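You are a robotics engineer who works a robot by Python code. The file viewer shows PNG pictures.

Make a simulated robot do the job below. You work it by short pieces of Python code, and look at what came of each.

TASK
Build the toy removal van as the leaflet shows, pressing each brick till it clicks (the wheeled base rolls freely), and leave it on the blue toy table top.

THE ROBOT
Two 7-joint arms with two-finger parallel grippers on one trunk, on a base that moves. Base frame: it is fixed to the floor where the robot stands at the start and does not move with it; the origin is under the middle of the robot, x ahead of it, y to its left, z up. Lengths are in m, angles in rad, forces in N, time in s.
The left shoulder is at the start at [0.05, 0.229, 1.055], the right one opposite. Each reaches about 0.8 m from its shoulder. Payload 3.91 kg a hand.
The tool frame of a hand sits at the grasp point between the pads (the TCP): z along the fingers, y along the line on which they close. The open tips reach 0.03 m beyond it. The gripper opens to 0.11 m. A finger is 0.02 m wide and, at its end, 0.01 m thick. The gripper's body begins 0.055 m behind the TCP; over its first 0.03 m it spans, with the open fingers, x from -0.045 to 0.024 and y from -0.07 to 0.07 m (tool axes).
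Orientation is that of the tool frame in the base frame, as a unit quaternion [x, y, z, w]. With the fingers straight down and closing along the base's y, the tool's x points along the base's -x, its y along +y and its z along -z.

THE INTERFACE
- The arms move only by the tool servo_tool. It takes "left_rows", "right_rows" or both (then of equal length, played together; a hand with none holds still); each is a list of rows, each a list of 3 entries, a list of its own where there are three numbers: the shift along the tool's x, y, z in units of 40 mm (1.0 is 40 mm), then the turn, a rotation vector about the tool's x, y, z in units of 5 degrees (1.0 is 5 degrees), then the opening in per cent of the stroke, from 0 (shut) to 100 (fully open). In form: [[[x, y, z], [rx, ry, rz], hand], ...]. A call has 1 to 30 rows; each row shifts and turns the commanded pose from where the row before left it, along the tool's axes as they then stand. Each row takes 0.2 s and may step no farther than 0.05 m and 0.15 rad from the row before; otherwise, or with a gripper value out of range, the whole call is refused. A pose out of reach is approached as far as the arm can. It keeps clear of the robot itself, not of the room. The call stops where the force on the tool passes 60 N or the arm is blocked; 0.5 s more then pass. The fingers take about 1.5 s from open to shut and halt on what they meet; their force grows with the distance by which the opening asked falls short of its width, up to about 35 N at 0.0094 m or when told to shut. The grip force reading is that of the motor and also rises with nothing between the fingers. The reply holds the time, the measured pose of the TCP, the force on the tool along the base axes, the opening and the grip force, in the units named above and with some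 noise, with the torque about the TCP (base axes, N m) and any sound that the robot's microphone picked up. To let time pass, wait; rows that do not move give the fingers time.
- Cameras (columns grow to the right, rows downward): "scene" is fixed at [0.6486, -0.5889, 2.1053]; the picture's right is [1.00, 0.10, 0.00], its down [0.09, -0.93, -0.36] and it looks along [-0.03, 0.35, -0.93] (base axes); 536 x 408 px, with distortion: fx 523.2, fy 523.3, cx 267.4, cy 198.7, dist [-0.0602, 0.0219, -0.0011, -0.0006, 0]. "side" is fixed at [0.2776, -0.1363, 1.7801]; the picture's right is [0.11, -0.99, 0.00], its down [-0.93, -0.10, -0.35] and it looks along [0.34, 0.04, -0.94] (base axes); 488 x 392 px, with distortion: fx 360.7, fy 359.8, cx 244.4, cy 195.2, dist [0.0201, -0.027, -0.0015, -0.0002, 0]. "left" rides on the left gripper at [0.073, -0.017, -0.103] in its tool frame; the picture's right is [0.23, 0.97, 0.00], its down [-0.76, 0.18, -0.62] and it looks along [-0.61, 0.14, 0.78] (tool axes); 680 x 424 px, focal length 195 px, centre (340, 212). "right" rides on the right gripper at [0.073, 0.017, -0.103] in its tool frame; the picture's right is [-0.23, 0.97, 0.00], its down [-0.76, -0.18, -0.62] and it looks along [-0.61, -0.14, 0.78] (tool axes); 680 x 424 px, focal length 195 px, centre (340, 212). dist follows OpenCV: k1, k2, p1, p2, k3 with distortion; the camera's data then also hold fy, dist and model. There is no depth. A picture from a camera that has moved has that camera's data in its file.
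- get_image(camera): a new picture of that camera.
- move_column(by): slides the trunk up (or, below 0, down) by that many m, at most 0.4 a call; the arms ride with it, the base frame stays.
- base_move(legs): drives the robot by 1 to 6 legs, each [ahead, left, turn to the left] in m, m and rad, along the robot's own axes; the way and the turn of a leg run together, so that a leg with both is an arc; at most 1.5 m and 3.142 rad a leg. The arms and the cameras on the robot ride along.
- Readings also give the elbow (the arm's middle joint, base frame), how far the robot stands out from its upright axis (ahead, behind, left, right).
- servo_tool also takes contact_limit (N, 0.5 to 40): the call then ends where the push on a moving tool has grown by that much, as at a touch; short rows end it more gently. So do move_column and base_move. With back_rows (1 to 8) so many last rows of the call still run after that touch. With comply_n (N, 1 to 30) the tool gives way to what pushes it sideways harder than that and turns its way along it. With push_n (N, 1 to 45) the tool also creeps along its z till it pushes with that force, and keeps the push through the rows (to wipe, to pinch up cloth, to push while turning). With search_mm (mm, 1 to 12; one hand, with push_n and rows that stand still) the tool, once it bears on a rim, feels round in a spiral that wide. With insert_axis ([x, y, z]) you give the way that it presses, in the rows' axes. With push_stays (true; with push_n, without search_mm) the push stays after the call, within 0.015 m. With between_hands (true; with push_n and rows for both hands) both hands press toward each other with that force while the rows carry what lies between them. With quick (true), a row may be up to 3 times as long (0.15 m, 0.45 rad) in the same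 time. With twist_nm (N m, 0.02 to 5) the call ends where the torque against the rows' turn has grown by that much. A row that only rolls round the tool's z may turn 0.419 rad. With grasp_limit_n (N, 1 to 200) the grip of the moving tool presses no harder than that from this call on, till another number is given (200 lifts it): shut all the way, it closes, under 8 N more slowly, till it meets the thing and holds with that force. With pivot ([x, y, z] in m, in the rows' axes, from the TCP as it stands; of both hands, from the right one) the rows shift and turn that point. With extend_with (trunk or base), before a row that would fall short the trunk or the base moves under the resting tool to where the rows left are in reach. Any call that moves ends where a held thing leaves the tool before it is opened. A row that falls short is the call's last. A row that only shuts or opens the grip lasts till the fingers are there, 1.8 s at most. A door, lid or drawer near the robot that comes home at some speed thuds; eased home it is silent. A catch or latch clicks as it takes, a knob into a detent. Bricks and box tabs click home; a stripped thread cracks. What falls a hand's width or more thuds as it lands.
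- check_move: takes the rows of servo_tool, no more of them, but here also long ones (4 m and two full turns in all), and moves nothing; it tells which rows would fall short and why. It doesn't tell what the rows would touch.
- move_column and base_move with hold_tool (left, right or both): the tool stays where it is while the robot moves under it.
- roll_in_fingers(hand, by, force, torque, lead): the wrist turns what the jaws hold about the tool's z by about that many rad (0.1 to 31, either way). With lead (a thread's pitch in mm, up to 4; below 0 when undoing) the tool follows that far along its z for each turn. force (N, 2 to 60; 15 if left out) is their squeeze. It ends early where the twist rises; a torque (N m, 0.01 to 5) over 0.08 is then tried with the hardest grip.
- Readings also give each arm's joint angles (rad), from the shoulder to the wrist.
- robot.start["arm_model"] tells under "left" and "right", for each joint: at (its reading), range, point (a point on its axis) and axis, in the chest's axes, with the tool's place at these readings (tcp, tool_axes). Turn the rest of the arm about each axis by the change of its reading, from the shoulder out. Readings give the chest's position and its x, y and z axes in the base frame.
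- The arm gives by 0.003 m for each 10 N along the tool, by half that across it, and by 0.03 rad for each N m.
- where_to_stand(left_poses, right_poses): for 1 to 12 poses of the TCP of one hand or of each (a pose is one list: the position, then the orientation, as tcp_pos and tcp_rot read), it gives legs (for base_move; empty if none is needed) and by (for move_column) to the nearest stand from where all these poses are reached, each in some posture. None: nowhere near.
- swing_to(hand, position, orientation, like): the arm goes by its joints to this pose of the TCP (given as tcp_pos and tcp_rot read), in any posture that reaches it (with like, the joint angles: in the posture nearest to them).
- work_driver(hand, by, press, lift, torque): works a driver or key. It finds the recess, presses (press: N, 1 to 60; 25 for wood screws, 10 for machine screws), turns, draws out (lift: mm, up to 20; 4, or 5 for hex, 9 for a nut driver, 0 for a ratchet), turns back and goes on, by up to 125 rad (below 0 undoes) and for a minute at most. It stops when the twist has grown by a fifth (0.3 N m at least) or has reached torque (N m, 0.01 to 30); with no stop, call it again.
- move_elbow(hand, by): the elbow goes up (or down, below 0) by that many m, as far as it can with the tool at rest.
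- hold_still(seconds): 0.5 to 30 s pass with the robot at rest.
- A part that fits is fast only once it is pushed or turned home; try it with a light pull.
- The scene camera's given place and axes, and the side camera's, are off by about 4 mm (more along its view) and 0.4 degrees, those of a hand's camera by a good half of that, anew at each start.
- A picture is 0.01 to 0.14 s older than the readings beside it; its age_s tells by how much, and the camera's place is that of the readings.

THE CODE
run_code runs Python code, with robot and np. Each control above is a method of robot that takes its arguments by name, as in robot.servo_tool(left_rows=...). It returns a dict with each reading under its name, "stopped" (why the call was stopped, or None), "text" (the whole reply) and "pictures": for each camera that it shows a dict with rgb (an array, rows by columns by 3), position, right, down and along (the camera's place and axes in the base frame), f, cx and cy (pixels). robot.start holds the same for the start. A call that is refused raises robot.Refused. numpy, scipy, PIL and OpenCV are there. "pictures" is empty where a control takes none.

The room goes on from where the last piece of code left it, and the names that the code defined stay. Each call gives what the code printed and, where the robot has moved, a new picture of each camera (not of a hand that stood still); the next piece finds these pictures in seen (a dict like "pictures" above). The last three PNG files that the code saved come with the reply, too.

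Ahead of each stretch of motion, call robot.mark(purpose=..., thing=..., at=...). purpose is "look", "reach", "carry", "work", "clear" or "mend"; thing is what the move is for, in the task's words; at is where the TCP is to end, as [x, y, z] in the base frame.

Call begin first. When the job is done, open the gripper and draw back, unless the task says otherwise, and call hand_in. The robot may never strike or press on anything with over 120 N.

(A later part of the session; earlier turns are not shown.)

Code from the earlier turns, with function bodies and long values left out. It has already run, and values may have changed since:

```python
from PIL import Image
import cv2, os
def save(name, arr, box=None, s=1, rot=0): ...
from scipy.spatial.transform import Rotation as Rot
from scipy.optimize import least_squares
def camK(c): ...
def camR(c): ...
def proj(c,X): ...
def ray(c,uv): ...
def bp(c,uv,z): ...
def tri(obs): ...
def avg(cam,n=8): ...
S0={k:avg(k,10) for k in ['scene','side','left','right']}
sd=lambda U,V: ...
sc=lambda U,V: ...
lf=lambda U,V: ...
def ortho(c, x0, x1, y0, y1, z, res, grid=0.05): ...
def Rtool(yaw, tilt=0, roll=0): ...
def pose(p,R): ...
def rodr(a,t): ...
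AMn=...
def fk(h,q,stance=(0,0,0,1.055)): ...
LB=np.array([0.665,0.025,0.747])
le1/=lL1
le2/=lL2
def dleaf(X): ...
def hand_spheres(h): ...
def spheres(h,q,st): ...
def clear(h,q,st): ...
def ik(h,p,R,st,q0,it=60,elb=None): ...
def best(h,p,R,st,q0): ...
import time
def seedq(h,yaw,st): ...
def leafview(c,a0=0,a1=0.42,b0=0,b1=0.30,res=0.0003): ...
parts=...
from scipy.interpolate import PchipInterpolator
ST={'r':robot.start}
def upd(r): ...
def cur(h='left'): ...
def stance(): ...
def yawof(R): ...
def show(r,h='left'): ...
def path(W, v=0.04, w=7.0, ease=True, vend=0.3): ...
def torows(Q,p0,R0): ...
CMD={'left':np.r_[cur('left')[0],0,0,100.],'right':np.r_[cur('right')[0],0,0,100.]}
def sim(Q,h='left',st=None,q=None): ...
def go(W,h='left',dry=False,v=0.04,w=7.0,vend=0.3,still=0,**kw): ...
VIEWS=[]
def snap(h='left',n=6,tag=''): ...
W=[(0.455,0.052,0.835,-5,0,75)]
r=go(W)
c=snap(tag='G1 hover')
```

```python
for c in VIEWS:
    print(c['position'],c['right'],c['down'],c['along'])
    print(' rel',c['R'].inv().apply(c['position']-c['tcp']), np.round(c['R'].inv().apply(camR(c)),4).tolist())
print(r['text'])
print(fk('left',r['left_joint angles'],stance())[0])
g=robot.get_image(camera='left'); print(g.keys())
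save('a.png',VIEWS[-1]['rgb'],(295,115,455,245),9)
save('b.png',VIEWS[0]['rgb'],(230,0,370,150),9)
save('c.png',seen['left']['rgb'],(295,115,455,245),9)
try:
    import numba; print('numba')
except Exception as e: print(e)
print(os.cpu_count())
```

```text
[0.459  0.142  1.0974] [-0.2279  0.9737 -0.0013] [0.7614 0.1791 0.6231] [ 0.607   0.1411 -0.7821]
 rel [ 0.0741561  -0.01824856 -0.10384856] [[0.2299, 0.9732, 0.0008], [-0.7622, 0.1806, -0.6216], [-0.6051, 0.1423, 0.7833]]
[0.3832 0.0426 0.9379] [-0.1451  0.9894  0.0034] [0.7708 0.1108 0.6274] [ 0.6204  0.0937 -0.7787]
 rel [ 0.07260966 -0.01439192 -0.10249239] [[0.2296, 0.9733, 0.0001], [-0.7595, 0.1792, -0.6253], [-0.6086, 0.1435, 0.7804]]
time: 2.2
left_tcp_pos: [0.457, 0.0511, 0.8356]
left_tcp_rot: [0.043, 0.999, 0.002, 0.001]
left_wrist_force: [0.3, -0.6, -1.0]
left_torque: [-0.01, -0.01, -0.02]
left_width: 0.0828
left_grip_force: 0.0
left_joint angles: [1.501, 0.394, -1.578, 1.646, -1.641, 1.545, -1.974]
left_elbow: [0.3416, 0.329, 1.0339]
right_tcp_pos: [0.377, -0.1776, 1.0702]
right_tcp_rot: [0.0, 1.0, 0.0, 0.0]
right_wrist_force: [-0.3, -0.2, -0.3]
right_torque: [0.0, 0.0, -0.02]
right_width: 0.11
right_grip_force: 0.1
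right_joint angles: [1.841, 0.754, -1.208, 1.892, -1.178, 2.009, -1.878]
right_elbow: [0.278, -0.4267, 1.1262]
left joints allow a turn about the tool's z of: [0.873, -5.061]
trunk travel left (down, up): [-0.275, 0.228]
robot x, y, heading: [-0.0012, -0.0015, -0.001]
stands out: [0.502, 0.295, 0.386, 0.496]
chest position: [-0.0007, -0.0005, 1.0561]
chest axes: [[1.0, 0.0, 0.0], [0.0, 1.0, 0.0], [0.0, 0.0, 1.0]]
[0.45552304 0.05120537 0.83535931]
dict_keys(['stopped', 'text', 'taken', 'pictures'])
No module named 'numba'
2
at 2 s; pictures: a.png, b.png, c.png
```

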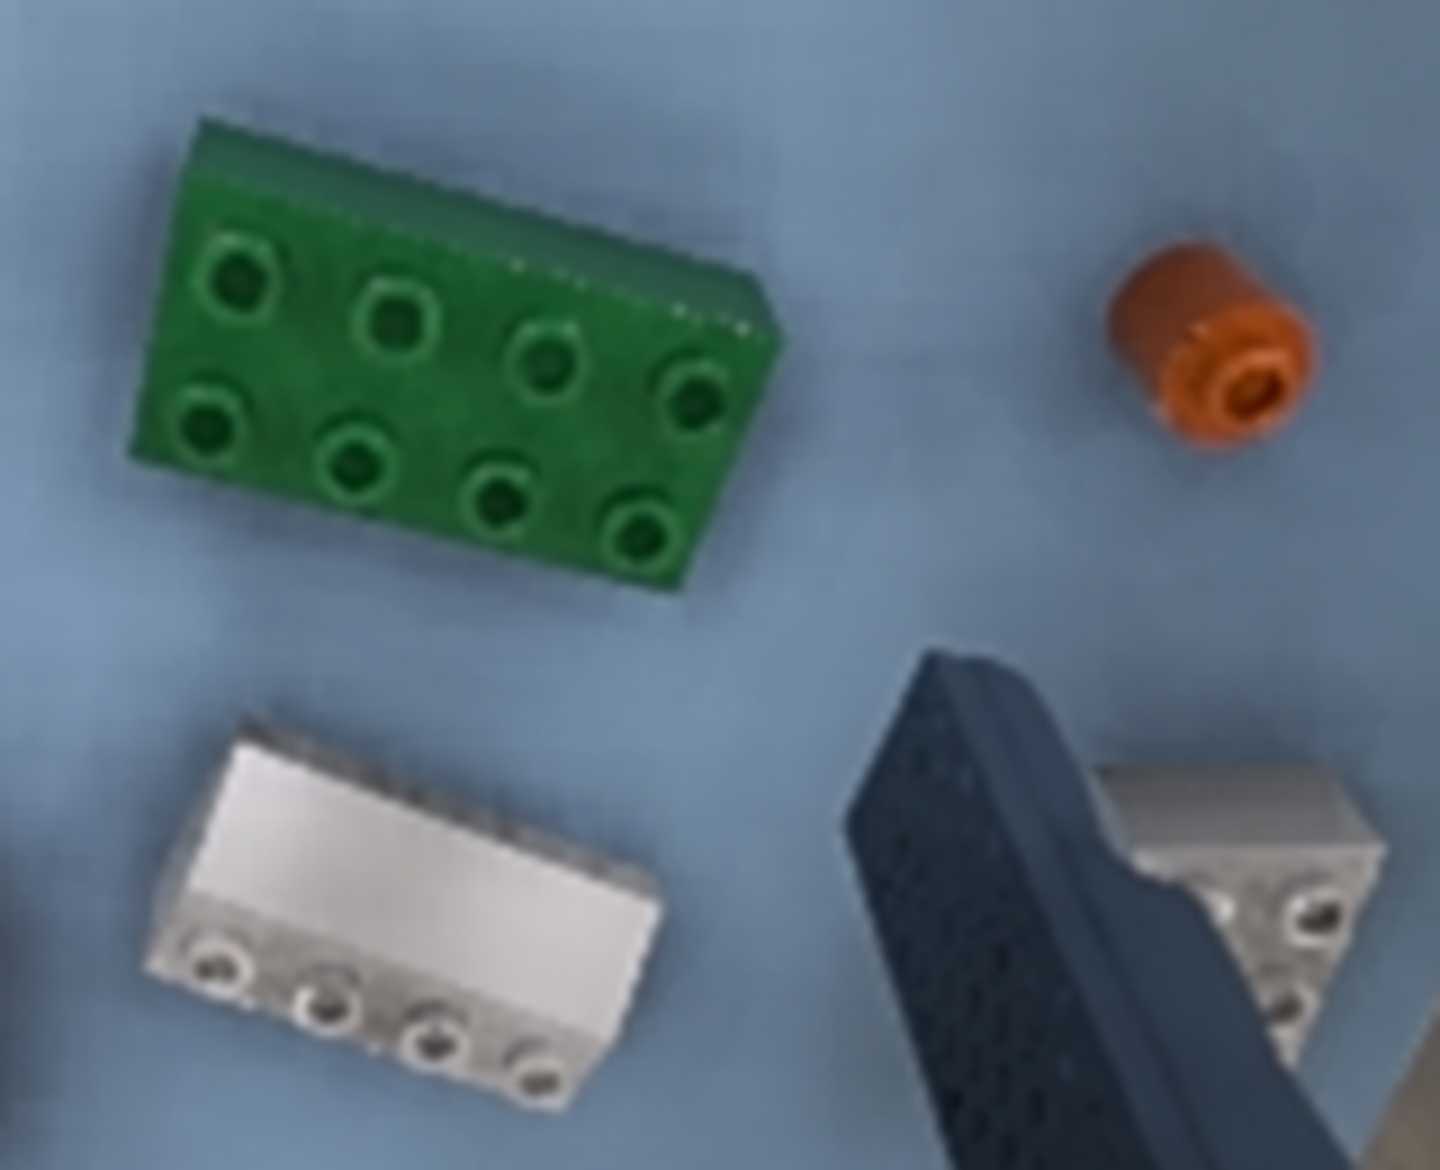

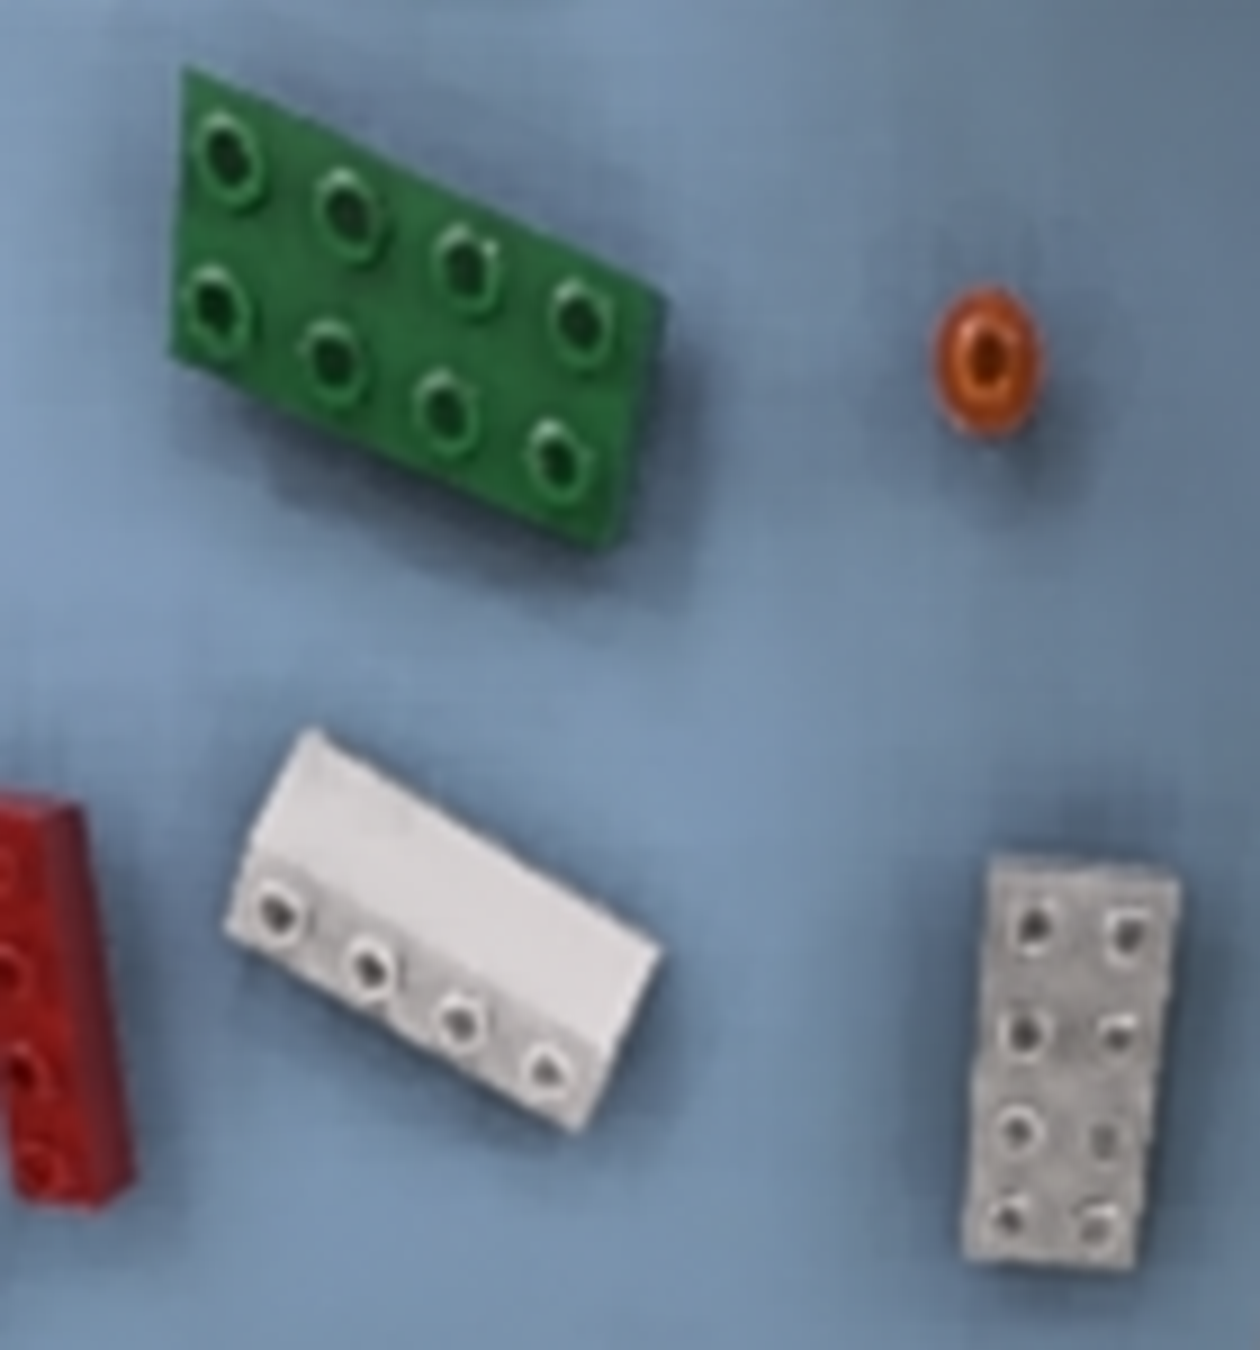

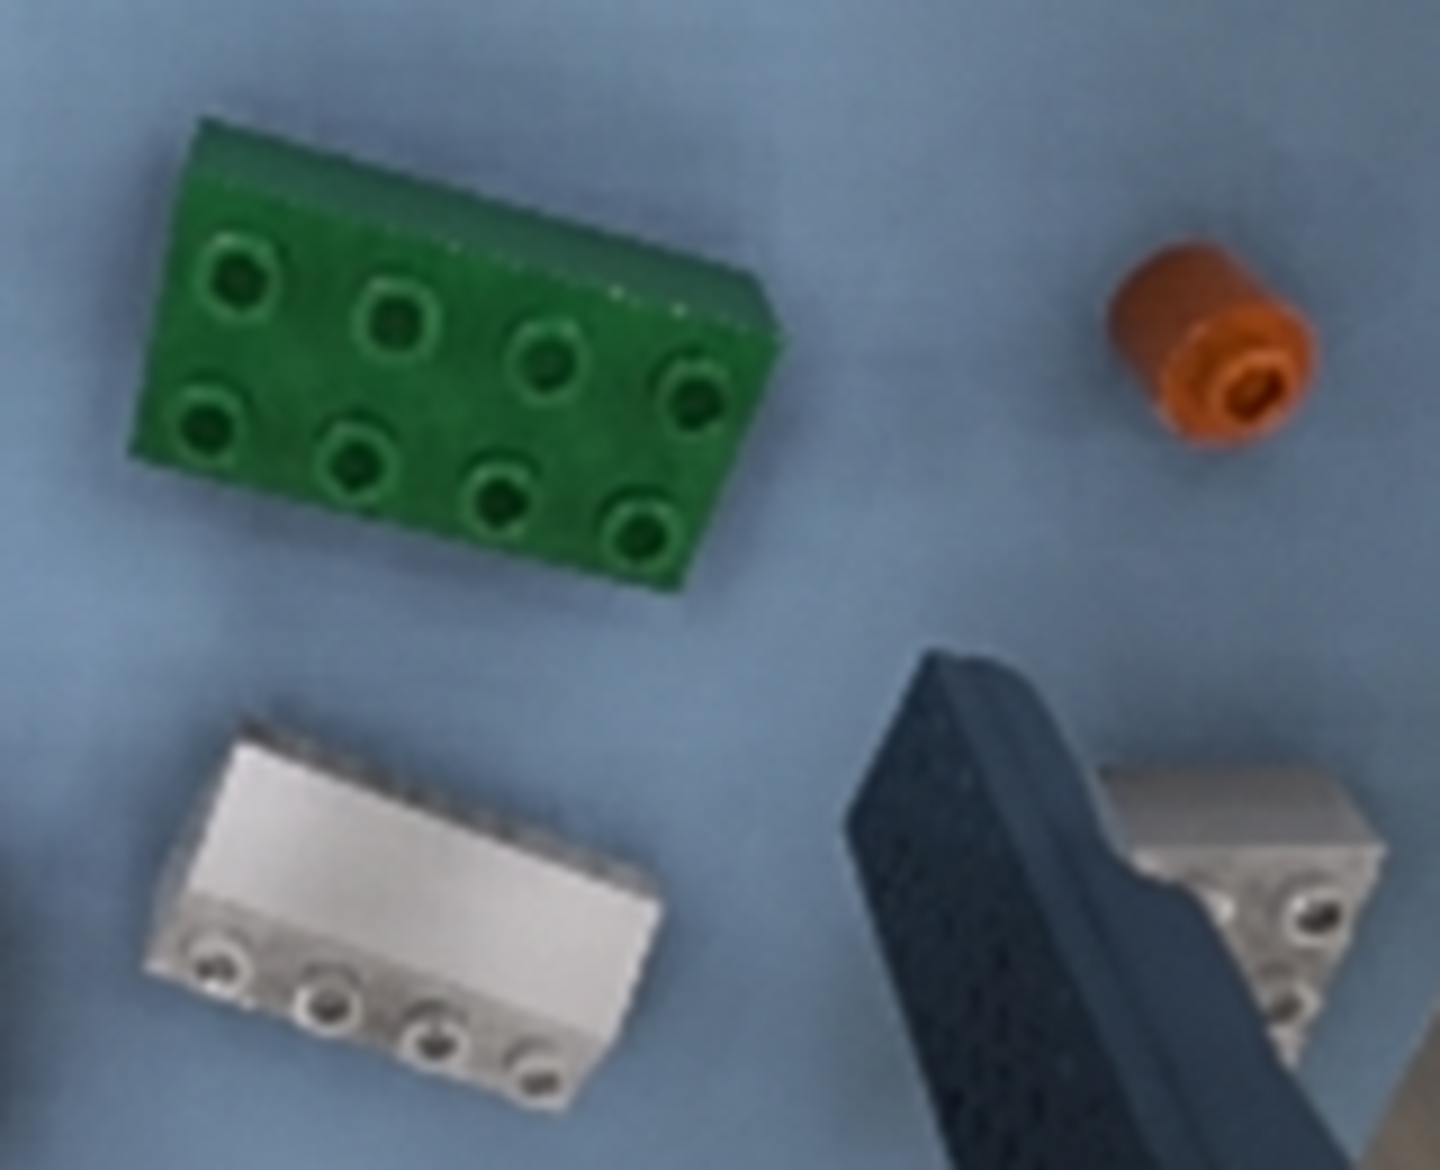

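```python
open('vis.py','w').write('''
import numpy as np, cv2
from scipy.spatial.transform import Rotation as Rot
G=dict(P=0.016,H=0.0192,rs=0.0047,ri=0.0030,hs=0.0045,gap=0.0001,blur=0.65,f=194.7)
EXT={'left':[np.array([0.073,-0.017,-0.103]),np.array([[0.2297,0.9733,0.0004],[-0.761,0.18,-0.6234],[-0.607,0.143,0.782]])],
     'right':[np.array([0.073,0.017,-0.103]),np.array([[-0.2297,0.9733,-0.0004],[-0.761,-0.18,-0.6234],[-0.607,-0.143,0.782]])]}
for h in EXT:
    u,s,vt=np.linalg.svd(EXT[h][1]); EXT[h][1]=u@vt
def pj(X,h='left'):
    Y=(np.atleast_2d(X)-EXT[h][0])@EXT[h][1].T
    z=np.maximum(Y[:,2],0.01)
    return np.c_[G['f']*Y[:,0]/z+340,G['f']*Y[:,1]/z+212]   # edge coordinates
TH=np.linspace(0,2*np.pi,25)[:-1]; CIRC=np.c_[np.cos(TH),np.sin(TH),0*TH]
# a part: dict(kind,nx,ny,h(in brick heights),col,at(x,y,z of bottom centre),rot(deg))
def part(kind,nx,ny,h,col,at=(0,0,0),rot=0): return dict(kind=kind,nx=nx,ny=ny,h=h,col=col,at=np.array(at,float),rot=rot)
def prism(poly,b):  # polygon in (x,z), extruded along y by +-b
    n=len(poly); F=[]
    for i in range(n):
        (x0,z0),(x1,z1)=poly[i],poly[(i+1)%n]
        nn=np.array([z1-z0,0,-(x1-x0)]); nn/=np.linalg.norm(nn)
        F.append((np.array([[x0,-b,z0],[x1,-b,z1],[x1,b,z1],[x0,b,z0]]),nn))
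    for s in (-1,1): F.append((np.array([[x,s*b,z] for x,z in poly]),np.array([0,s,0.])))
    return F
def geom(p):
    P=G['P']; a=p['nx']*P/2-G['gap']; b=p['ny']*P/2-G['gap']; H=p['h']*G['H']
    studs=[((i-(p['nx']-1)/2)*P,(j-(p['ny']-1)/2)*P,H) for i in range(p['nx']) for j in range(p['ny'])]
    k=p['kind']
    if k=='slope':
        F=prism([(-a,0),(a,0),(a,G.get('lip',0.0035)),(0,H),(-a,H)],b); studs=[s for s in studs if s[0]<0]
    elif k=='round':
        r=G.get('rr',0.0078); F=[(CIRC*r+[0,0,H],np.array([0,0,1.]))]
        for i in range(24):
            c0,c1=CIRC[i]*r,CIRC[(i+1)%24]*r; n=(c0+c1)/np.linalg.norm(c0+c1)
            F.append((np.array([c0,c1,c1+[0,0,H],c0+[0,0,H]]),n))
    else:
        F=prism([(-a,0),(a,0),(a,H),(-a,H)],b)
        if k in('tile','mask'): studs=[]
    R=Rot.from_euler('z',p['rot'],degrees=True).as_matrix()
    return [(V@R.T+p['at'],R@n) for V,n in F],np.array(studs).reshape(-1,3)@R.T+p['at']
SS=5
def draw(lab,parts,t,R,roi,ids,h,pre=''):
    cam=R.T@(EXT[h][0]-t)
    def px(V): return np.round(((pj(V@R.T+t,h)-roi[:2])*SS-0.5)*16).astype(np.int32)
    def L(k): return ids.setdefault(k,len(ids))
    def fill(img,V,k): cv2.fillConvexPoly(img,V,L(k),8,4)
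    key=lambda p:(round(p['at'][2]/G['H']*2),-np.linalg.norm(p['at'][:2]-cam[:2]))
    items=[]
    GM=[geom(p) for p in parts]
    for p,(F,S) in zip(parts,GM):
        top=p['at'][2]+p['h']*G['H']
        items.append(((round(p['at'][2]/G['H']*4),1,-np.linalg.norm(p['at'][:2]-cam[:2])),p,F,None))
        for s in S:
            cov=False
            for p2 in parts:
                if abs(p2['at'][2]-top)<0.002:
                    d=Rot.from_euler('z',-p2['rot'],degrees=True).as_matrix()[:2,:2]@(s-p2['at'])[:2] if p2['rot'] else (s-p2['at'])[:2]
                    if abs(d[0])<p2['nx']*G['P']/2 and abs(d[1])<p2['ny']*G['P']/2: cov=True;break
            if not cov: items.append((None,p,None,s))
    # painter's order through separating planes of the upright boxes
    bx=[]
    for _,p,F,s in items:
        if F is not None: V=np.vstack([f[0] for f in F]); bx.append((V.min(0),V.max(0)))
        else: bx.append((s-[G['rs'],G['rs'],0],s+[G['rs'],G['rs'],G['hs']]))
    lo=np.array([b[0] for b in bx]); hi=np.array([b[1] for b in bx]); n=len(bx)
    less=hi[:,None,:]<=lo[None,:,:]+3e-4            # i lies below j on that axis
    iback=(less&(cam>lo[None,:,:]-3e-4)).any(2)|(less.transpose(1,0,2)&(cam<hi[None,:,:]+3e-4)).any(2)  # i cannot hide j
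    must=iback&~iback.T
    order=[];left=np.ones(n,bool);dist=np.linalg.norm((lo+hi)/2-cam,axis=1)
    cnt=must.sum(0).astype(float)
    for _ in range(n):
        j=np.argmin(np.where(left,cnt-dist,1e9)); order.append(j); left[j]=False; cnt-=must[j]
    for j in order:
        _,p,F,s=items[j]; c=pre+p['col']
        if F is not None:
            for V,nn in F:
                if nn@(cam-V[0])>0:
                    k='mask' if p['kind']=='mask' else (c,'f',tuple(np.round(nn*1.3).astype(int)))
                    fill(lab,px(V),k)
        else:
            top=CIRC*G['rs']+s+[0,0,G['hs']]; bot=CIRC*G['rs']+s
            T=px(top);B=px(bot)
            fill(lab,cv2.convexHull(np.vstack([T,B])),(c,'wall'))
            fill(lab,T,(c,'ring'))
            fill(lab,px(CIRC*G['ri']+s+[0,0,G['hs']]),(c,'hole'))
BODY={'left':np.array([[0,424],[0,400],[140,292],[140,284],[186,230],[330,246],[490,270],[532,330],[600,424]],np.int32)}
def gmask(w,roi,h='left',grow=0.0015):
    m=np.ones((424,680),np.uint8); cv2.fillPoly(m,[BODY[h]],0)
    for s in (-1,1):
        for z0,z1,t0,t1 in ((0.031,0.008,0.011,0.013),(0.010,-0.04,0.020,0.024)):
            V=[[x*(0.010+grow),s*(w/2+d),z] for x in (-1,1) for z,tt in ((z0,t0),(z1,t1)) for d in (-grow,tt+grow)]
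            cv2.fillConvexPoly(m,cv2.convexHull(np.round(pj(np.array(V),h)-.5).astype(np.int32)),0)
    return m[roi[1]:roi[3],roi[0]:roi[2]]>0
def render(objs,roi,ids,h):
    lab=np.zeros(((roi[3]-roi[1])*SS,(roi[2]-roi[0])*SS),np.uint8)
    for i,(parts,t,R) in enumerate(objs): draw(lab,parts,t,R,roi,ids,h,str(i))
    return lab
def down(im):
    im=cv2.resize(im,(im.shape[1]//SS,im.shape[0]//SS),interpolation=cv2.INTER_AREA)
    return cv2.GaussianBlur(im,(0,0),G['blur'])
def fit(c,parts,t,R,dof='xyzc',front=(),back=(),it=8,up=None,extra=(),only=None,out=None,mask=None,coarse=True):
    """pose (t,R) of parts in the tool frame; dof: x,y,z shifts and a,b,c turns about the object's axes"""
    h=c['hand']; t=np.array(t,float); R=np.array(R)
    V=np.vstack([f[0] for p in (only or parts) if p['kind']!='mask' for f in geom(p)[0]]); cen=(V.min(0)+V.max(0))/2; cen[2]=V[:,2].max()
    uv=pj(V@R.T+t,h); roi=np.r_[np.maximum(uv.min(0)-14,0),np.minimum(uv.max(0)+14,[680,424])].astype(int)
    I0=c['rgb'][roi[1]:roi[3],roi[0]:roi[2]].astype(np.float32)
    gm=gmask(c['w'],roi,h)
    if mask is not None: gm&=mask[roi[1]:roi[3],roi[0]:roi[2]]
    ids={'bg':0,'mask':1}
    def mv(t,R,k,d):
        if k in 'xyz': return t+R[:,'xyz'.index(k)]*d,R
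        w=np.zeros(3); w['abc'.index(k)]=d; R2=R@Rot.from_rotvec(w).as_matrix()
        return t+R@cen-R2@cen,R2
    b0=G['blur']
    sched=([3.0,2.2,1.5,1.0] if coarse else [])+[0]*it
    for n,ex in enumerate(sched):
        lab=render(list(back)+[(parts,t,R)]+list(front),roi,ids,h); K=len(ids)
        Hh,Ww=I0.shape[:2]
        idx=((np.arange(Hh*SS)//SS)[:,None]*Ww+(np.arange(Ww*SS)//SS)[None,:])*K+lab
        A=(np.bincount(idx.ravel(),minlength=Hh*Ww*K).reshape(Hh,Ww,K)/SS**2).astype(np.float32)
        A=cv2.GaussianBlur(A,(0,0),G['blur'])
        me=str(len(back)); own=[i for k,i in ids.items() if isinstance(k,tuple) and k[0][0]==me]
        m=cv2.dilate((A[...,own].sum(2)>0.3).astype(np.uint8),np.ones((3,3)),iterations=3+int(2*ex))>0
        m&=gm&(cv2.dilate(A[...,1],np.ones((3,3)))<0.05)
        mf=m.astype(np.float32)[...,None]
        def sm(X,s): return cv2.GaussianBlur(X*mf,(0,0),s).reshape(X.shape)/(cv2.GaussianBlur(mf,(0,0),s)[...,None]+1e-4)
        def flt(X): return ((sm(X,ex) if ex else X)-0.9*sm(X,3+2*ex))[m]
        Af=flt(A); If=flt(I0)
        col=np.linalg.solve(Af.T@Af+1e-3*np.eye(K),Af.T@If+1e-3*I0[m].mean(0)).astype(np.float32)
        lut=np.zeros((256,3),np.float32)+I0[m].mean(0); lut[:K]=col
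        res=If-Af@col; e=np.linalg.norm(res,axis=1); wt=1/(1+(e/(2.5*np.median(e)+1e-3))**2)
        J=[];steps=[]
        for k in list(dof)+list(extra):
            d={'x':3e-4,'y':3e-4,'z':4e-4,'a':.012,'b':.012,'c':.008,'blur':.08,'f':1.}.get(k,2e-4); ims=[]
            for s in (1,-1):
                if k in extra: G[k]+=s*d; t2,R2=t,R
                else: t2,R2=mv(t,R,k,s*d)
                ims.append(down(lut[render(list(back)+[(parts,t2,R2)]+list(front),roi,ids,h)]))
                if k in extra: G[k]-=s*d
            J.append((flt(ims[0]-ims[1])*np.sqrt(wt)[:,None]).ravel()/2); steps.append(d)
        J=np.array(J).T; dx=np.linalg.solve(J.T@J+1e-6*np.eye(J.shape[1]),J.T@(res*np.sqrt(wt)[:,None]).ravel())
        dx=np.clip(dx,-8,8)
        for k,d,x in zip(list(dof)+list(extra),steps,dx):
            if k in extra:
                if not ex: G[k]+=d*x
            else: t,R=mv(t,R,k,d*x)
        if not ex and np.abs(dx).max()<0.08: break
    if out:
        z=max(2,min(8,int(700/I0.shape[1])))
        big=cv2.resize(I0,None,fx=z,fy=z,interpolation=cv2.INTER_CUBIC).clip(0,255).astype(np.uint8)
        lab=render(list(back)+[(parts,t,R)]+list(front),roi,ids,h)
        l2=cv2.resize(lab,big.shape[1::-1],interpolation=cv2.INTER_NEAREST)
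        ed=(l2!=np.roll(l2,1,0))|(l2!=np.roll(l2,1,1))
        big=(255*(big/255.)**0.7).astype(np.uint8)
        o=big.copy(); o[ed]=(255,255,0); o[~(cv2.resize(m.astype(np.uint8),big.shape[1::-1],interpolation=cv2.INTER_NEAREST)>0)]//=2
        cv2.imwrite(out,np.hstack([big,o])[...,::-1])
    return t,R,float(np.sqrt((e**2).mean())/np.sqrt((If-If.mean(0)).var()*3))
''')
import importlib,sys; sys.path.insert(0,'.')
import vis; from vis import part,fit,pj,G,EXT
TZ=0.745
def w2t(c,p,yaw,cmd=None):
    # world pose of an upright thing -> tool frame
    P,R=(c['tcp'],c['R'])
    return R.inv().apply(np.array(p)-P),(R.inv()*Rot.from_euler('z',yaw,degrees=True)).as_matrix()
def t2w(c,t,Rm):
    Rw=c['R']*Rot.from_matrix(Rm); return np.round(c['tcp']+c['R'].apply(t),4),np.round(Rw.as_euler('ZYX',degrees=True),2)
B24=lambda col:[part('brick',2,4,1,col)]
t0=time.time()
c=VIEWS[1]
t,R=w2t(c,(0.455,0.052,TZ),-5)
t,R,e=fit(c,B24('g'),t,R,'xyzc',out='a.png'); print(t2w(c,t,R),t,e,time.time()-t0)
t,R,e=fit(c,B24('g'),t,R,'xyzc',extra=('rs','ri','hs','H','gap','blur'),out='b.png',coarse=False); print(t2w(c,t,R),t,e,G)
G.update(P=0.016,H=0.0192,rs=0.0047,ri=0.0030,hs=0.0045,gap=0.0001)
c=VIEWS[0]
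t,R=w2t(c,(0.455,0.052,TZ),-5)
t,R,e=fit(c,B24('g'),t,R,'xyzc',out='c.png'); print(t2w(c,t,R),t,e,time.time()-t0)
```

```text
(array([0.4586, 0.0565, 0.7417]), array([-7.16,  0.  ,  0.  ])) [-0.00093499  0.00516602  0.09389597] 0.40343642234802246 1.8161942958831787
(array([0.4576, 0.0563, 0.7444]), array([-7.13,  0.  ,  0.  ])) [5.89960498e-05 4.90134363e-03 9.11958981e-02] 0.3574070632457733 {'P': 0.016, 'H': np.float64(0.019240424173023303), 'rs': np.float64(0.004573724986245606), 'ri': np.float64(0.002868052201517266), 'hs': np.float64(0.003741402778138736), 'gap': np.float64(0.0005651119638418587), 'blur': np.float64(0.5864675196587478), 'f': 194.7}
(array([0.4592, 0.0574, 0.7409]), array([-7.09,  0.  ,  0.  ])) [ 0.07448154 -0.10280283  0.2526086 ] 0.5831142067909241 5.537207365036011
at 2 s; pictures: a.png, b.png, c.png
```

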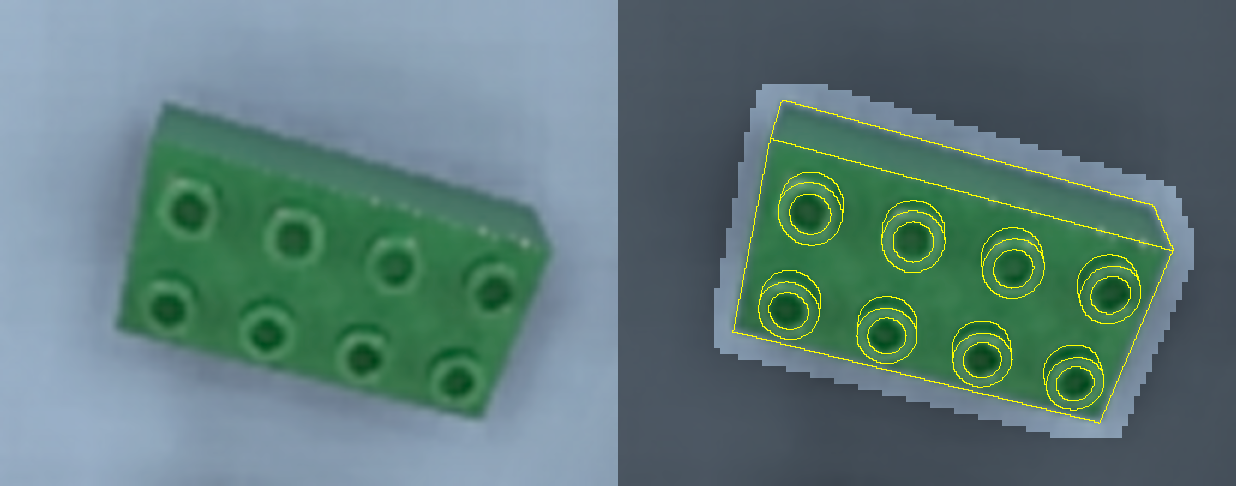

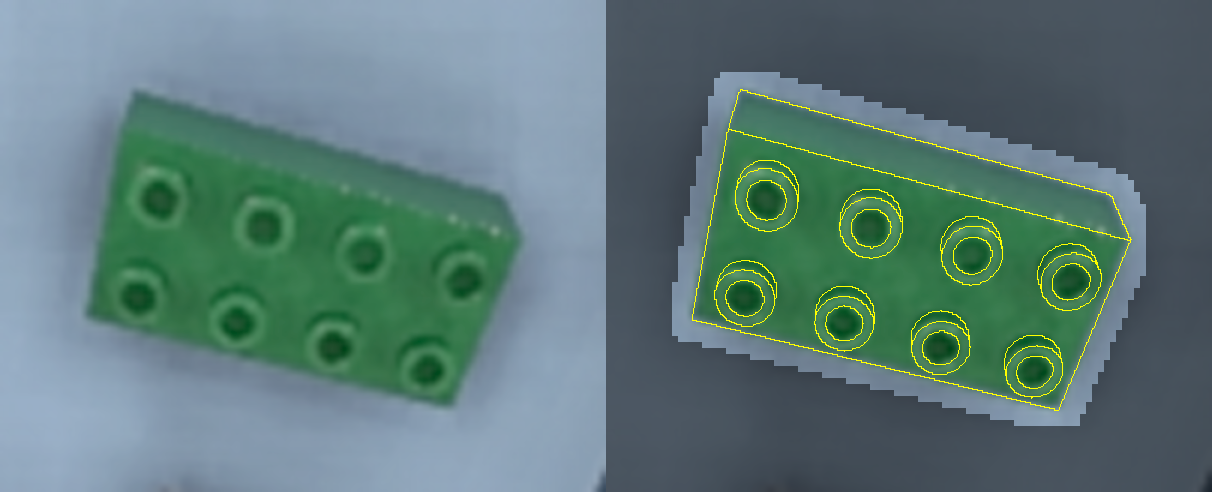

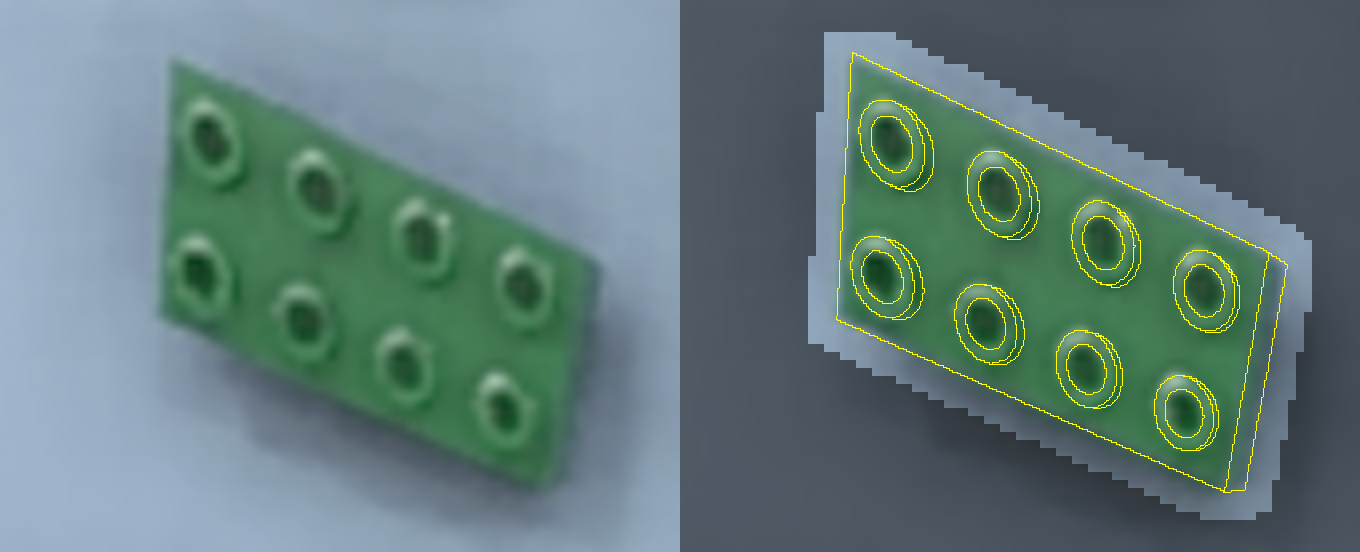

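```python
s=open('vis.py').read()
s=s.replace("I0=c['rgb'][roi[1]:roi[3],roi[0]:roi[2]].astype(np.float32)","I0=(255*(c['rgb'][roi[1]:roi[3],roi[0]:roi[2]]/255.)**G['gam']).astype(np.float32); WB=(cv2.GaussianBlur(I0.mean(2),(0,0),1.2)+3)**(1/G['gam']-1); WB/=WB.mean()")
s=s.replace("-0.9*sm(X,3+2*ex))[m]","-0.9*sm(X,3+2*ex))[m]*WB[m][:,None]")
s=s.replace("(big/255.)**0.7","(big/255.)**(0.7/G['gam'])").replace("interpolation=cv2.INTER_CUBIC).clip(0,255).astype(np.uint8)","interpolation=cv2.INTER_CUBIC).clip(0,255)")
s=s.replace("f=194.7)","f=194.7,gam=2.2)")
open('vis.py','w').write(s); importlib.reload(vis); from vis import part,fit,pj,G,EXT
G0=dict(G)
for gam in (1.0,2.2):
  for vi,nm in [(1,'G1'),(0,'G1'),(0,'G3'),(1,'G3'),(0,'W4')]:
    G.update(G0); G['gam']=gam
    c=VIEWS[vi]; x,y,yaw=parts[nm]
    t,R=w2t(c,(x+.003,y+.003,0.743),yaw)
    t,R,e=fit(c,B24('g'),t,R,'xyzc',it=3)
    t,R,e=fit(c,B24('g'),t,R,'xyzc',extra=('rs','ri','hs','gap','blur'),coarse=False,it=5)
    print(gam,vi,nm,t2w(c,t,R),round(e,3),{k:round(float(G[k])*(1000 if k!='blur' else 1),2) for k in ('rs','ri','hs','gap','blur')})
G.update(G0)
def tipview(c,name):
    ims=[]
    for s in (-1,1):
        uv=pj(np.array([[0.01,s*c['w']/2,0.03],[-0.01,s*c['w']/2,0.03],[-0.01,s*c['w']/2,0.0],[0.01,s*c['w']/2,0.0]]))
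        o=(uv[:2].mean(0)-[25,25]).astype(int)
        im=cv2.resize(c['rgb'][o[1]:o[1]+60,o[0]:o[0]+50],None,fx=12,fy=12,interpolation=cv2.INTER_CUBIC); im=(255*(im/255)**.6).astype(np.uint8)
        cv2.polylines(im,[((uv-o)*12).astype(np.int32)],True,(255,255,0),1); ims.append(im); print(o,uv[:2])
    Image.fromarray(np.hstack(ims)).save(name)
tipview(VIEWS[0],'a.png'); tipview(VIEWS[1],'b.png')
```

```text
Traceback (most recent call last):
  File "code13", line 7, in <module>
    open('vis.py','w').write(s); importlib.reload(vis); from vis import part,fit,pj,G,EXT
                                 ~~~~~~~~~~~~~~~~^^^^^
ImportError: module vis not in sys.modules
at 2 s; pictures: none, as the robot has not moved
```

```python
import types
def loadvis():
    global vis,part,fit,pj,G,EXT
    vis=types.ModuleType('vis'); exec(open('vis.py').read(),vis.__dict__)
    part,fit,pj,G,EXT=vis.part,vis.fit,vis.pj,vis.G,vis.EXT
loadvis()
G0=dict(G)
for gam in (1.0,2.2):
  for vi,nm in [(1,'G1'),(0,'G1'),(0,'G3'),(1,'G3'),(0,'W4')]:
    G.update(G0); G['gam']=gam
    c=VIEWS[vi]; x,y,yaw=parts[nm]
    t,R=w2t(c,(x+.003,y+.003,0.743),yaw)
    t,R,e=fit(c,B24('g'),t,R,'xyzc',it=3)
    t,R,e=fit(c,B24('g'),t,R,'xyzc',extra=('rs','ri','hs','gap','blur'),coarse=False,it=5)
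    print(gam,vi,nm,t2w(c,t,R),round(e,3),{k:round(float(G[k])*(1000 if k!='blur' else 1),2) for k in ('rs','ri','hs','gap','blur')})
G.update(G0)
def tipview(c,name):
    ims=[]
    for s in (-1,1):
        uv=pj(np.array([[0.01,s*c['w']/2,0.03],[-0.01,s*c['w']/2,0.03],[-0.01,s*c['w']/2,0.0],[0.01,s*c['w']/2,0.0]]))
        o=(uv[:2].mean(0)-[25,25]).astype(int)
        im=cv2.resize(c['rgb'][o[1]:o[1]+60,o[0]:o[0]+50],None,fx=12,fy=12,interpolation=cv2.INTER_CUBIC); im=(255*(im/255)**.6).astype(np.uint8)
        cv2.polylines(im,[((uv-o)*12).astype(np.int32)],True,(255,255,0),1); ims.append(im); print(o,uv[:2])
    Image.fromarray(np.hstack(ims)).save(name)
tipview(VIEWS[0],'a.png'); tipview(VIEWS[1],'b.png')
```

```text
1.0 1 G1 (array([0.4576, 0.0563, 0.7444]), array([-7.14,  0.  ,  0.  ])) 0.358 {'rs': 4.56, 'ri': 2.89, 'hs': 3.77, 'gap': 0.56, 'blur': 0.59}
1.0 0 G1 (array([0.4591, 0.0578, 0.7416]), array([-7.08,  0.  ,  0.  ])) 0.56 {'rs': 4.24, 'ri': 3.04, 'hs': 5.02, 'gap': 0.37, 'blur': 0.66}
1.0 0 G3 (array([ 0.5185, -0.1765,  0.7411]), array([7.5, 0. , 0. ])) 0.507 {'rs': 4.47, 'ri': 3.04, 'hs': 4.44, 'gap': 0.43, 'blur': 0.64}
1.0 1 G3 (array([ 0.5182, -0.1788,  0.7417]), array([7.46, 0.  , 0.  ])) 0.421 {'rs': 4.46, 'ri': 2.89, 'hs': 4.26, 'gap': 0.4, 'blur': 0.58}
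1.0 0 W4 (array([0.5331, 0.1733, 0.748 ]), array([98.45,  0.  ,  0.  ])) 0.493 {'rs': 3.97, 'ri': 2.69, 'hs': 6.51, 'gap': 0.13, 'blur': 0.57}
2.2 1 G1 (array([0.4573, 0.0563, 0.7452]), array([-7.13,  0.  ,  0.  ])) 0.407 {'rs': 4.58, 'ri': 2.95, 'hs': 3.61, 'gap': 0.48, 'blur': 0.58}
2.2 0 G1 (array([0.4591, 0.0581, 0.7432]), array([-7.09,  0.  ,  0.  ])) 0.688 {'rs': 4.24, 'ri': 3.13, 'hs': 4.64, 'gap': 0.24, 'blur': 0.65}
2.2 0 G3 (array([ 0.5183, -0.1755,  0.7423]), array([7.3, 0. , 0. ])) 0.622 {'rs': 4.48, 'ri': 3.12, 'hs': 4.37, 'gap': 0.09, 'blur': 0.67}
2.2 1 G3 (array([ 0.5175, -0.1776,  0.7426]), array([7.51, 0.  , 0.  ])) 0.516 {'rs': 4.46, 'ri': 2.95, 'hs': 4.31, 'gap': 0.37, 'blur': 0.55}
2.2 0 W4 (array([0.5339, 0.1736, 0.7448]), array([98.52,  0.  ,  0.  ])) 0.49 {'rs': 4.01, 'ri': 2.83, 'hs': 6.44, 'gap': 0.15, 'blur': 0.53}
[241 139] [[266.83529557 152.48389417]
 [266.78991009 177.22969438]]
[380 168] [[411.0497234  183.88301748]
 [400.3784743  203.95148556]]
[260 143] [[286.4361699  156.75149956]
 [284.81462591 180.83518782]]
[365 165] [[394.85113092 180.35617478]
 [385.26067699 200.92746457]]
at 2 s; pictures: a.png, b.png
```

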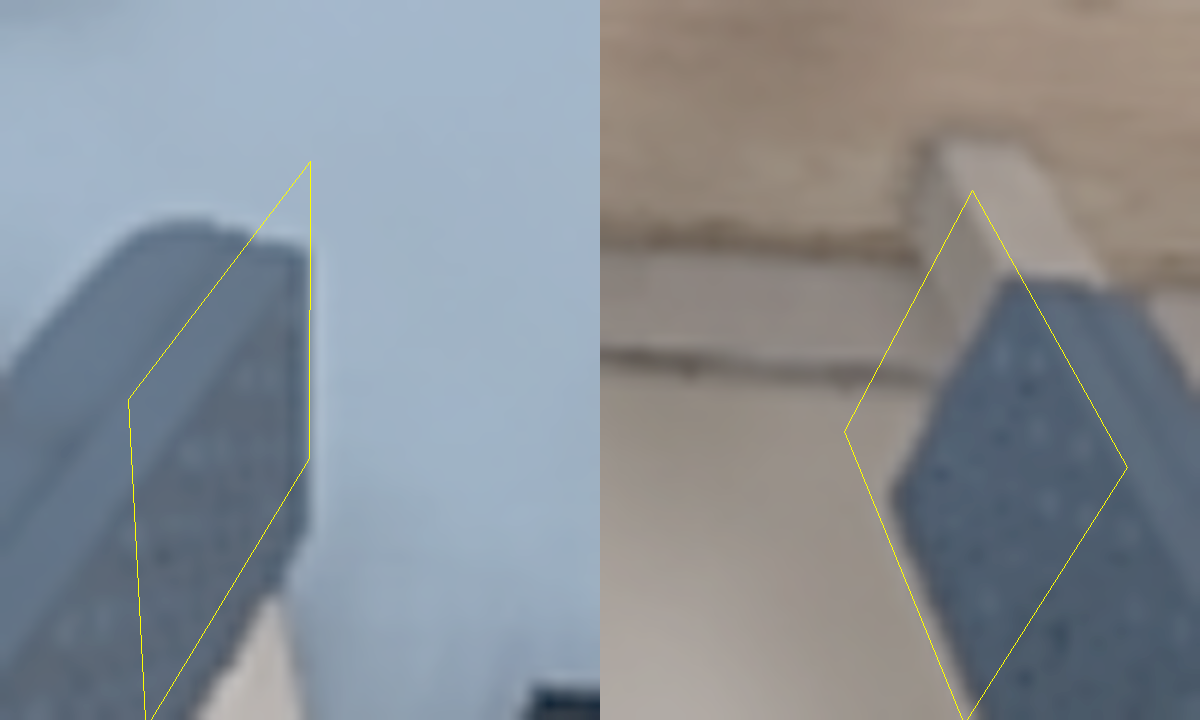

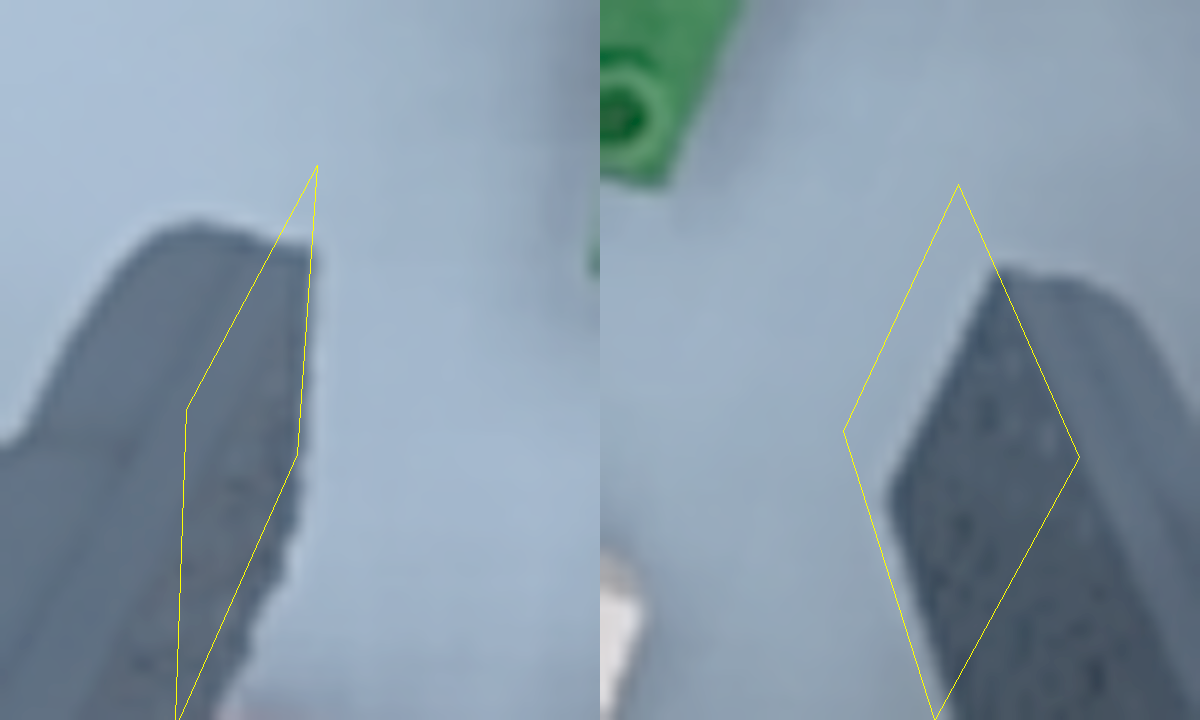

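```python
obs=[(.11,-1,1,266.4,159.6),(.11,-1,-1,266.7,183.2),(.11,1,1,414.0,191.1),(.11,1,-1,404.3,209.25),(.0825,-1,1,286.8,163.8),(.0825,-1,-1,284.8,186.8),(.0825,1,1,398.3,187.2),(.0825,1,-1,389.0,205.8)]
def res(x):
    return np.concatenate([pj(np.array([x[0]+sx*x[3],x[1]+sy*(w/2+x[4]),x[2]]))[0]-[u,v] for w,sy,sx,u,v in obs])
o=least_squares(res,[0,0,.03,.01,0],x_scale=1e-3); print(np.round(o.x*1000,2),np.round(o.fun,2))
o=least_squares(lambda x:res(np.r_[x,0]),[0,0,.03,.01],x_scale=1e-3); print(np.round(o.x*1000,2),np.round(o.fun,2))
```

```text
[-3.2   2.27 26.7   9.49  1.41] [ 0.31 -0.04 -0.03 -0.57  0.43 -0.12 -0.26  0.33 -0.25 -0.02  0.19 -0.57
 -0.19  0.31 -0.25  0.78]
[-1.08  1.73 23.1   9.23] [ 0.06 -0.09 -0.25 -0.61  0.62 -0.08 -0.08  0.36  0.07  0.05  0.49 -0.51
 -0.46  0.25 -0.5   0.73]
at 2 s; pictures: none, as the robot has not moved
```

```python
G.update(G0); G.update(gam=1.3,rs=0.0045,ri=0.00295,hs=0.0043,gap=0.0004,blur=0.6); G0=dict(G)
FC=np.array([-0.002,0.002,0.026]); TZ=0.743
def cR(h='left'): return Rtool(*CMD[h][3:5])
def seeW(t,Rm,h='left'):
    # a pose seen in the tool frame -> commanded (world) coordinates
    return CMD[h][:3]+cR(h).apply(t),(cR(h)*Rot.from_matrix(Rm)).as_euler('ZYX',degrees=True)
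def predT(p,yaw,h='left'):
    return cR(h).inv().apply(np.array(p)-CMD[h][:3]),(cR(h).inv()*Rot.from_euler('z',yaw,degrees=True)).as_matrix()
def grip(val,h='left',**kw):
    r=upd(robot.servo_tool(**{h+'_rows':[[[0,0,0],[0,0,0],val]]},**kw)); CMD[h][5]=val; show(r,h); return r
def near(a,b,m=360): return a+m*np.round((b-a)/m)
c=VIEWS[1]
t,R=predT((0.458,0.056,TZ),-7)
t,R,e=fit(c,B24('g'),t,R,'xyzc'); p,ang=seeW(t,R); print(t,p,ang,e)
yaw=ang[0]; tgt=p+[0,0,0.008]-Rtool(yaw).apply(FC); print(tgt)
robot.mark(purpose='reach',thing='green 2x4 brick',at=list(tgt))
go([(tgt[0],tgt[1],tgt[2]+0.025,yaw,0,72),(*tgt,yaw,0,68)],v=0.03)
grip(0)
c=snap(tag='G1 gripped')
t,R=predT(p,yaw)
t,R,e=fit(c,B24('g'),t,R,'xyzabc',out='a.png'); print(t,Rot.from_matrix(R).as_euler('ZYX',degrees=True),e)
save('b.png',c['rgb'],(260,120,440,260),7)
```

```text
[-0.00021985  0.00502528  0.09199069] [0.45565699 0.056987   0.74300931] [-7.12226142  0.          0.        ] 0.3836025297641754
[0.45342445 0.0552504  0.77700931]
t 3.7 p [0.4517 0.0539 0.7915] yaw -7.35 z [ 0.0058 -0.0344] F [-1.4, 6.3, 27.1] T [-0.96, 0.16, -0.06] w 0.0746 g 0.1 elb [0.3378, 0.3408, 1.0094] q [1.421, 0.419, -1.613, 1.651, -1.709, 1.445, -2.03] stop None
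   >> left joints allow a turn about the tool's z of: [0.873, -5.236]
   err mm [-1.72 -1.35 14.49] rot [-1.97 -0.34 -0.22]
t 5.0 p [0.4531 0.0518 0.7941] yaw -7.36 z [ 0.0113 -0.0428] F [0.6, -0.8, 7.9] T [-0.01, -0.01, 0.01] w 0.0187 g 0.2 elb [0.3359, 0.3368, 1.012] q [1.424, 0.421, -1.609, 1.662, -1.712, 1.442, -2.023] stop stopped in row 1 (left hand): the force on the tool passed its limit at 107 N (the readings are from after the stop); the commanded pose is now the measured one
   >> left joints allow a turn about the tool's z of: [0.873, -5.061]
   >> stops so far: 1, the hardest at 107 N
   >> stopped in row 1 (left hand): the force on the tool passed its limit at 107 N (the readings are from after the stop); the commanded pose is now the measured one
[-0.01156841  0.00285877  0.05041905] [177.52514779  -1.2868965  177.05499259] 0.6744335889816284
at 5 s; hardest force stop 107 N; pictures: scene, left, side, a.png, b.png
```

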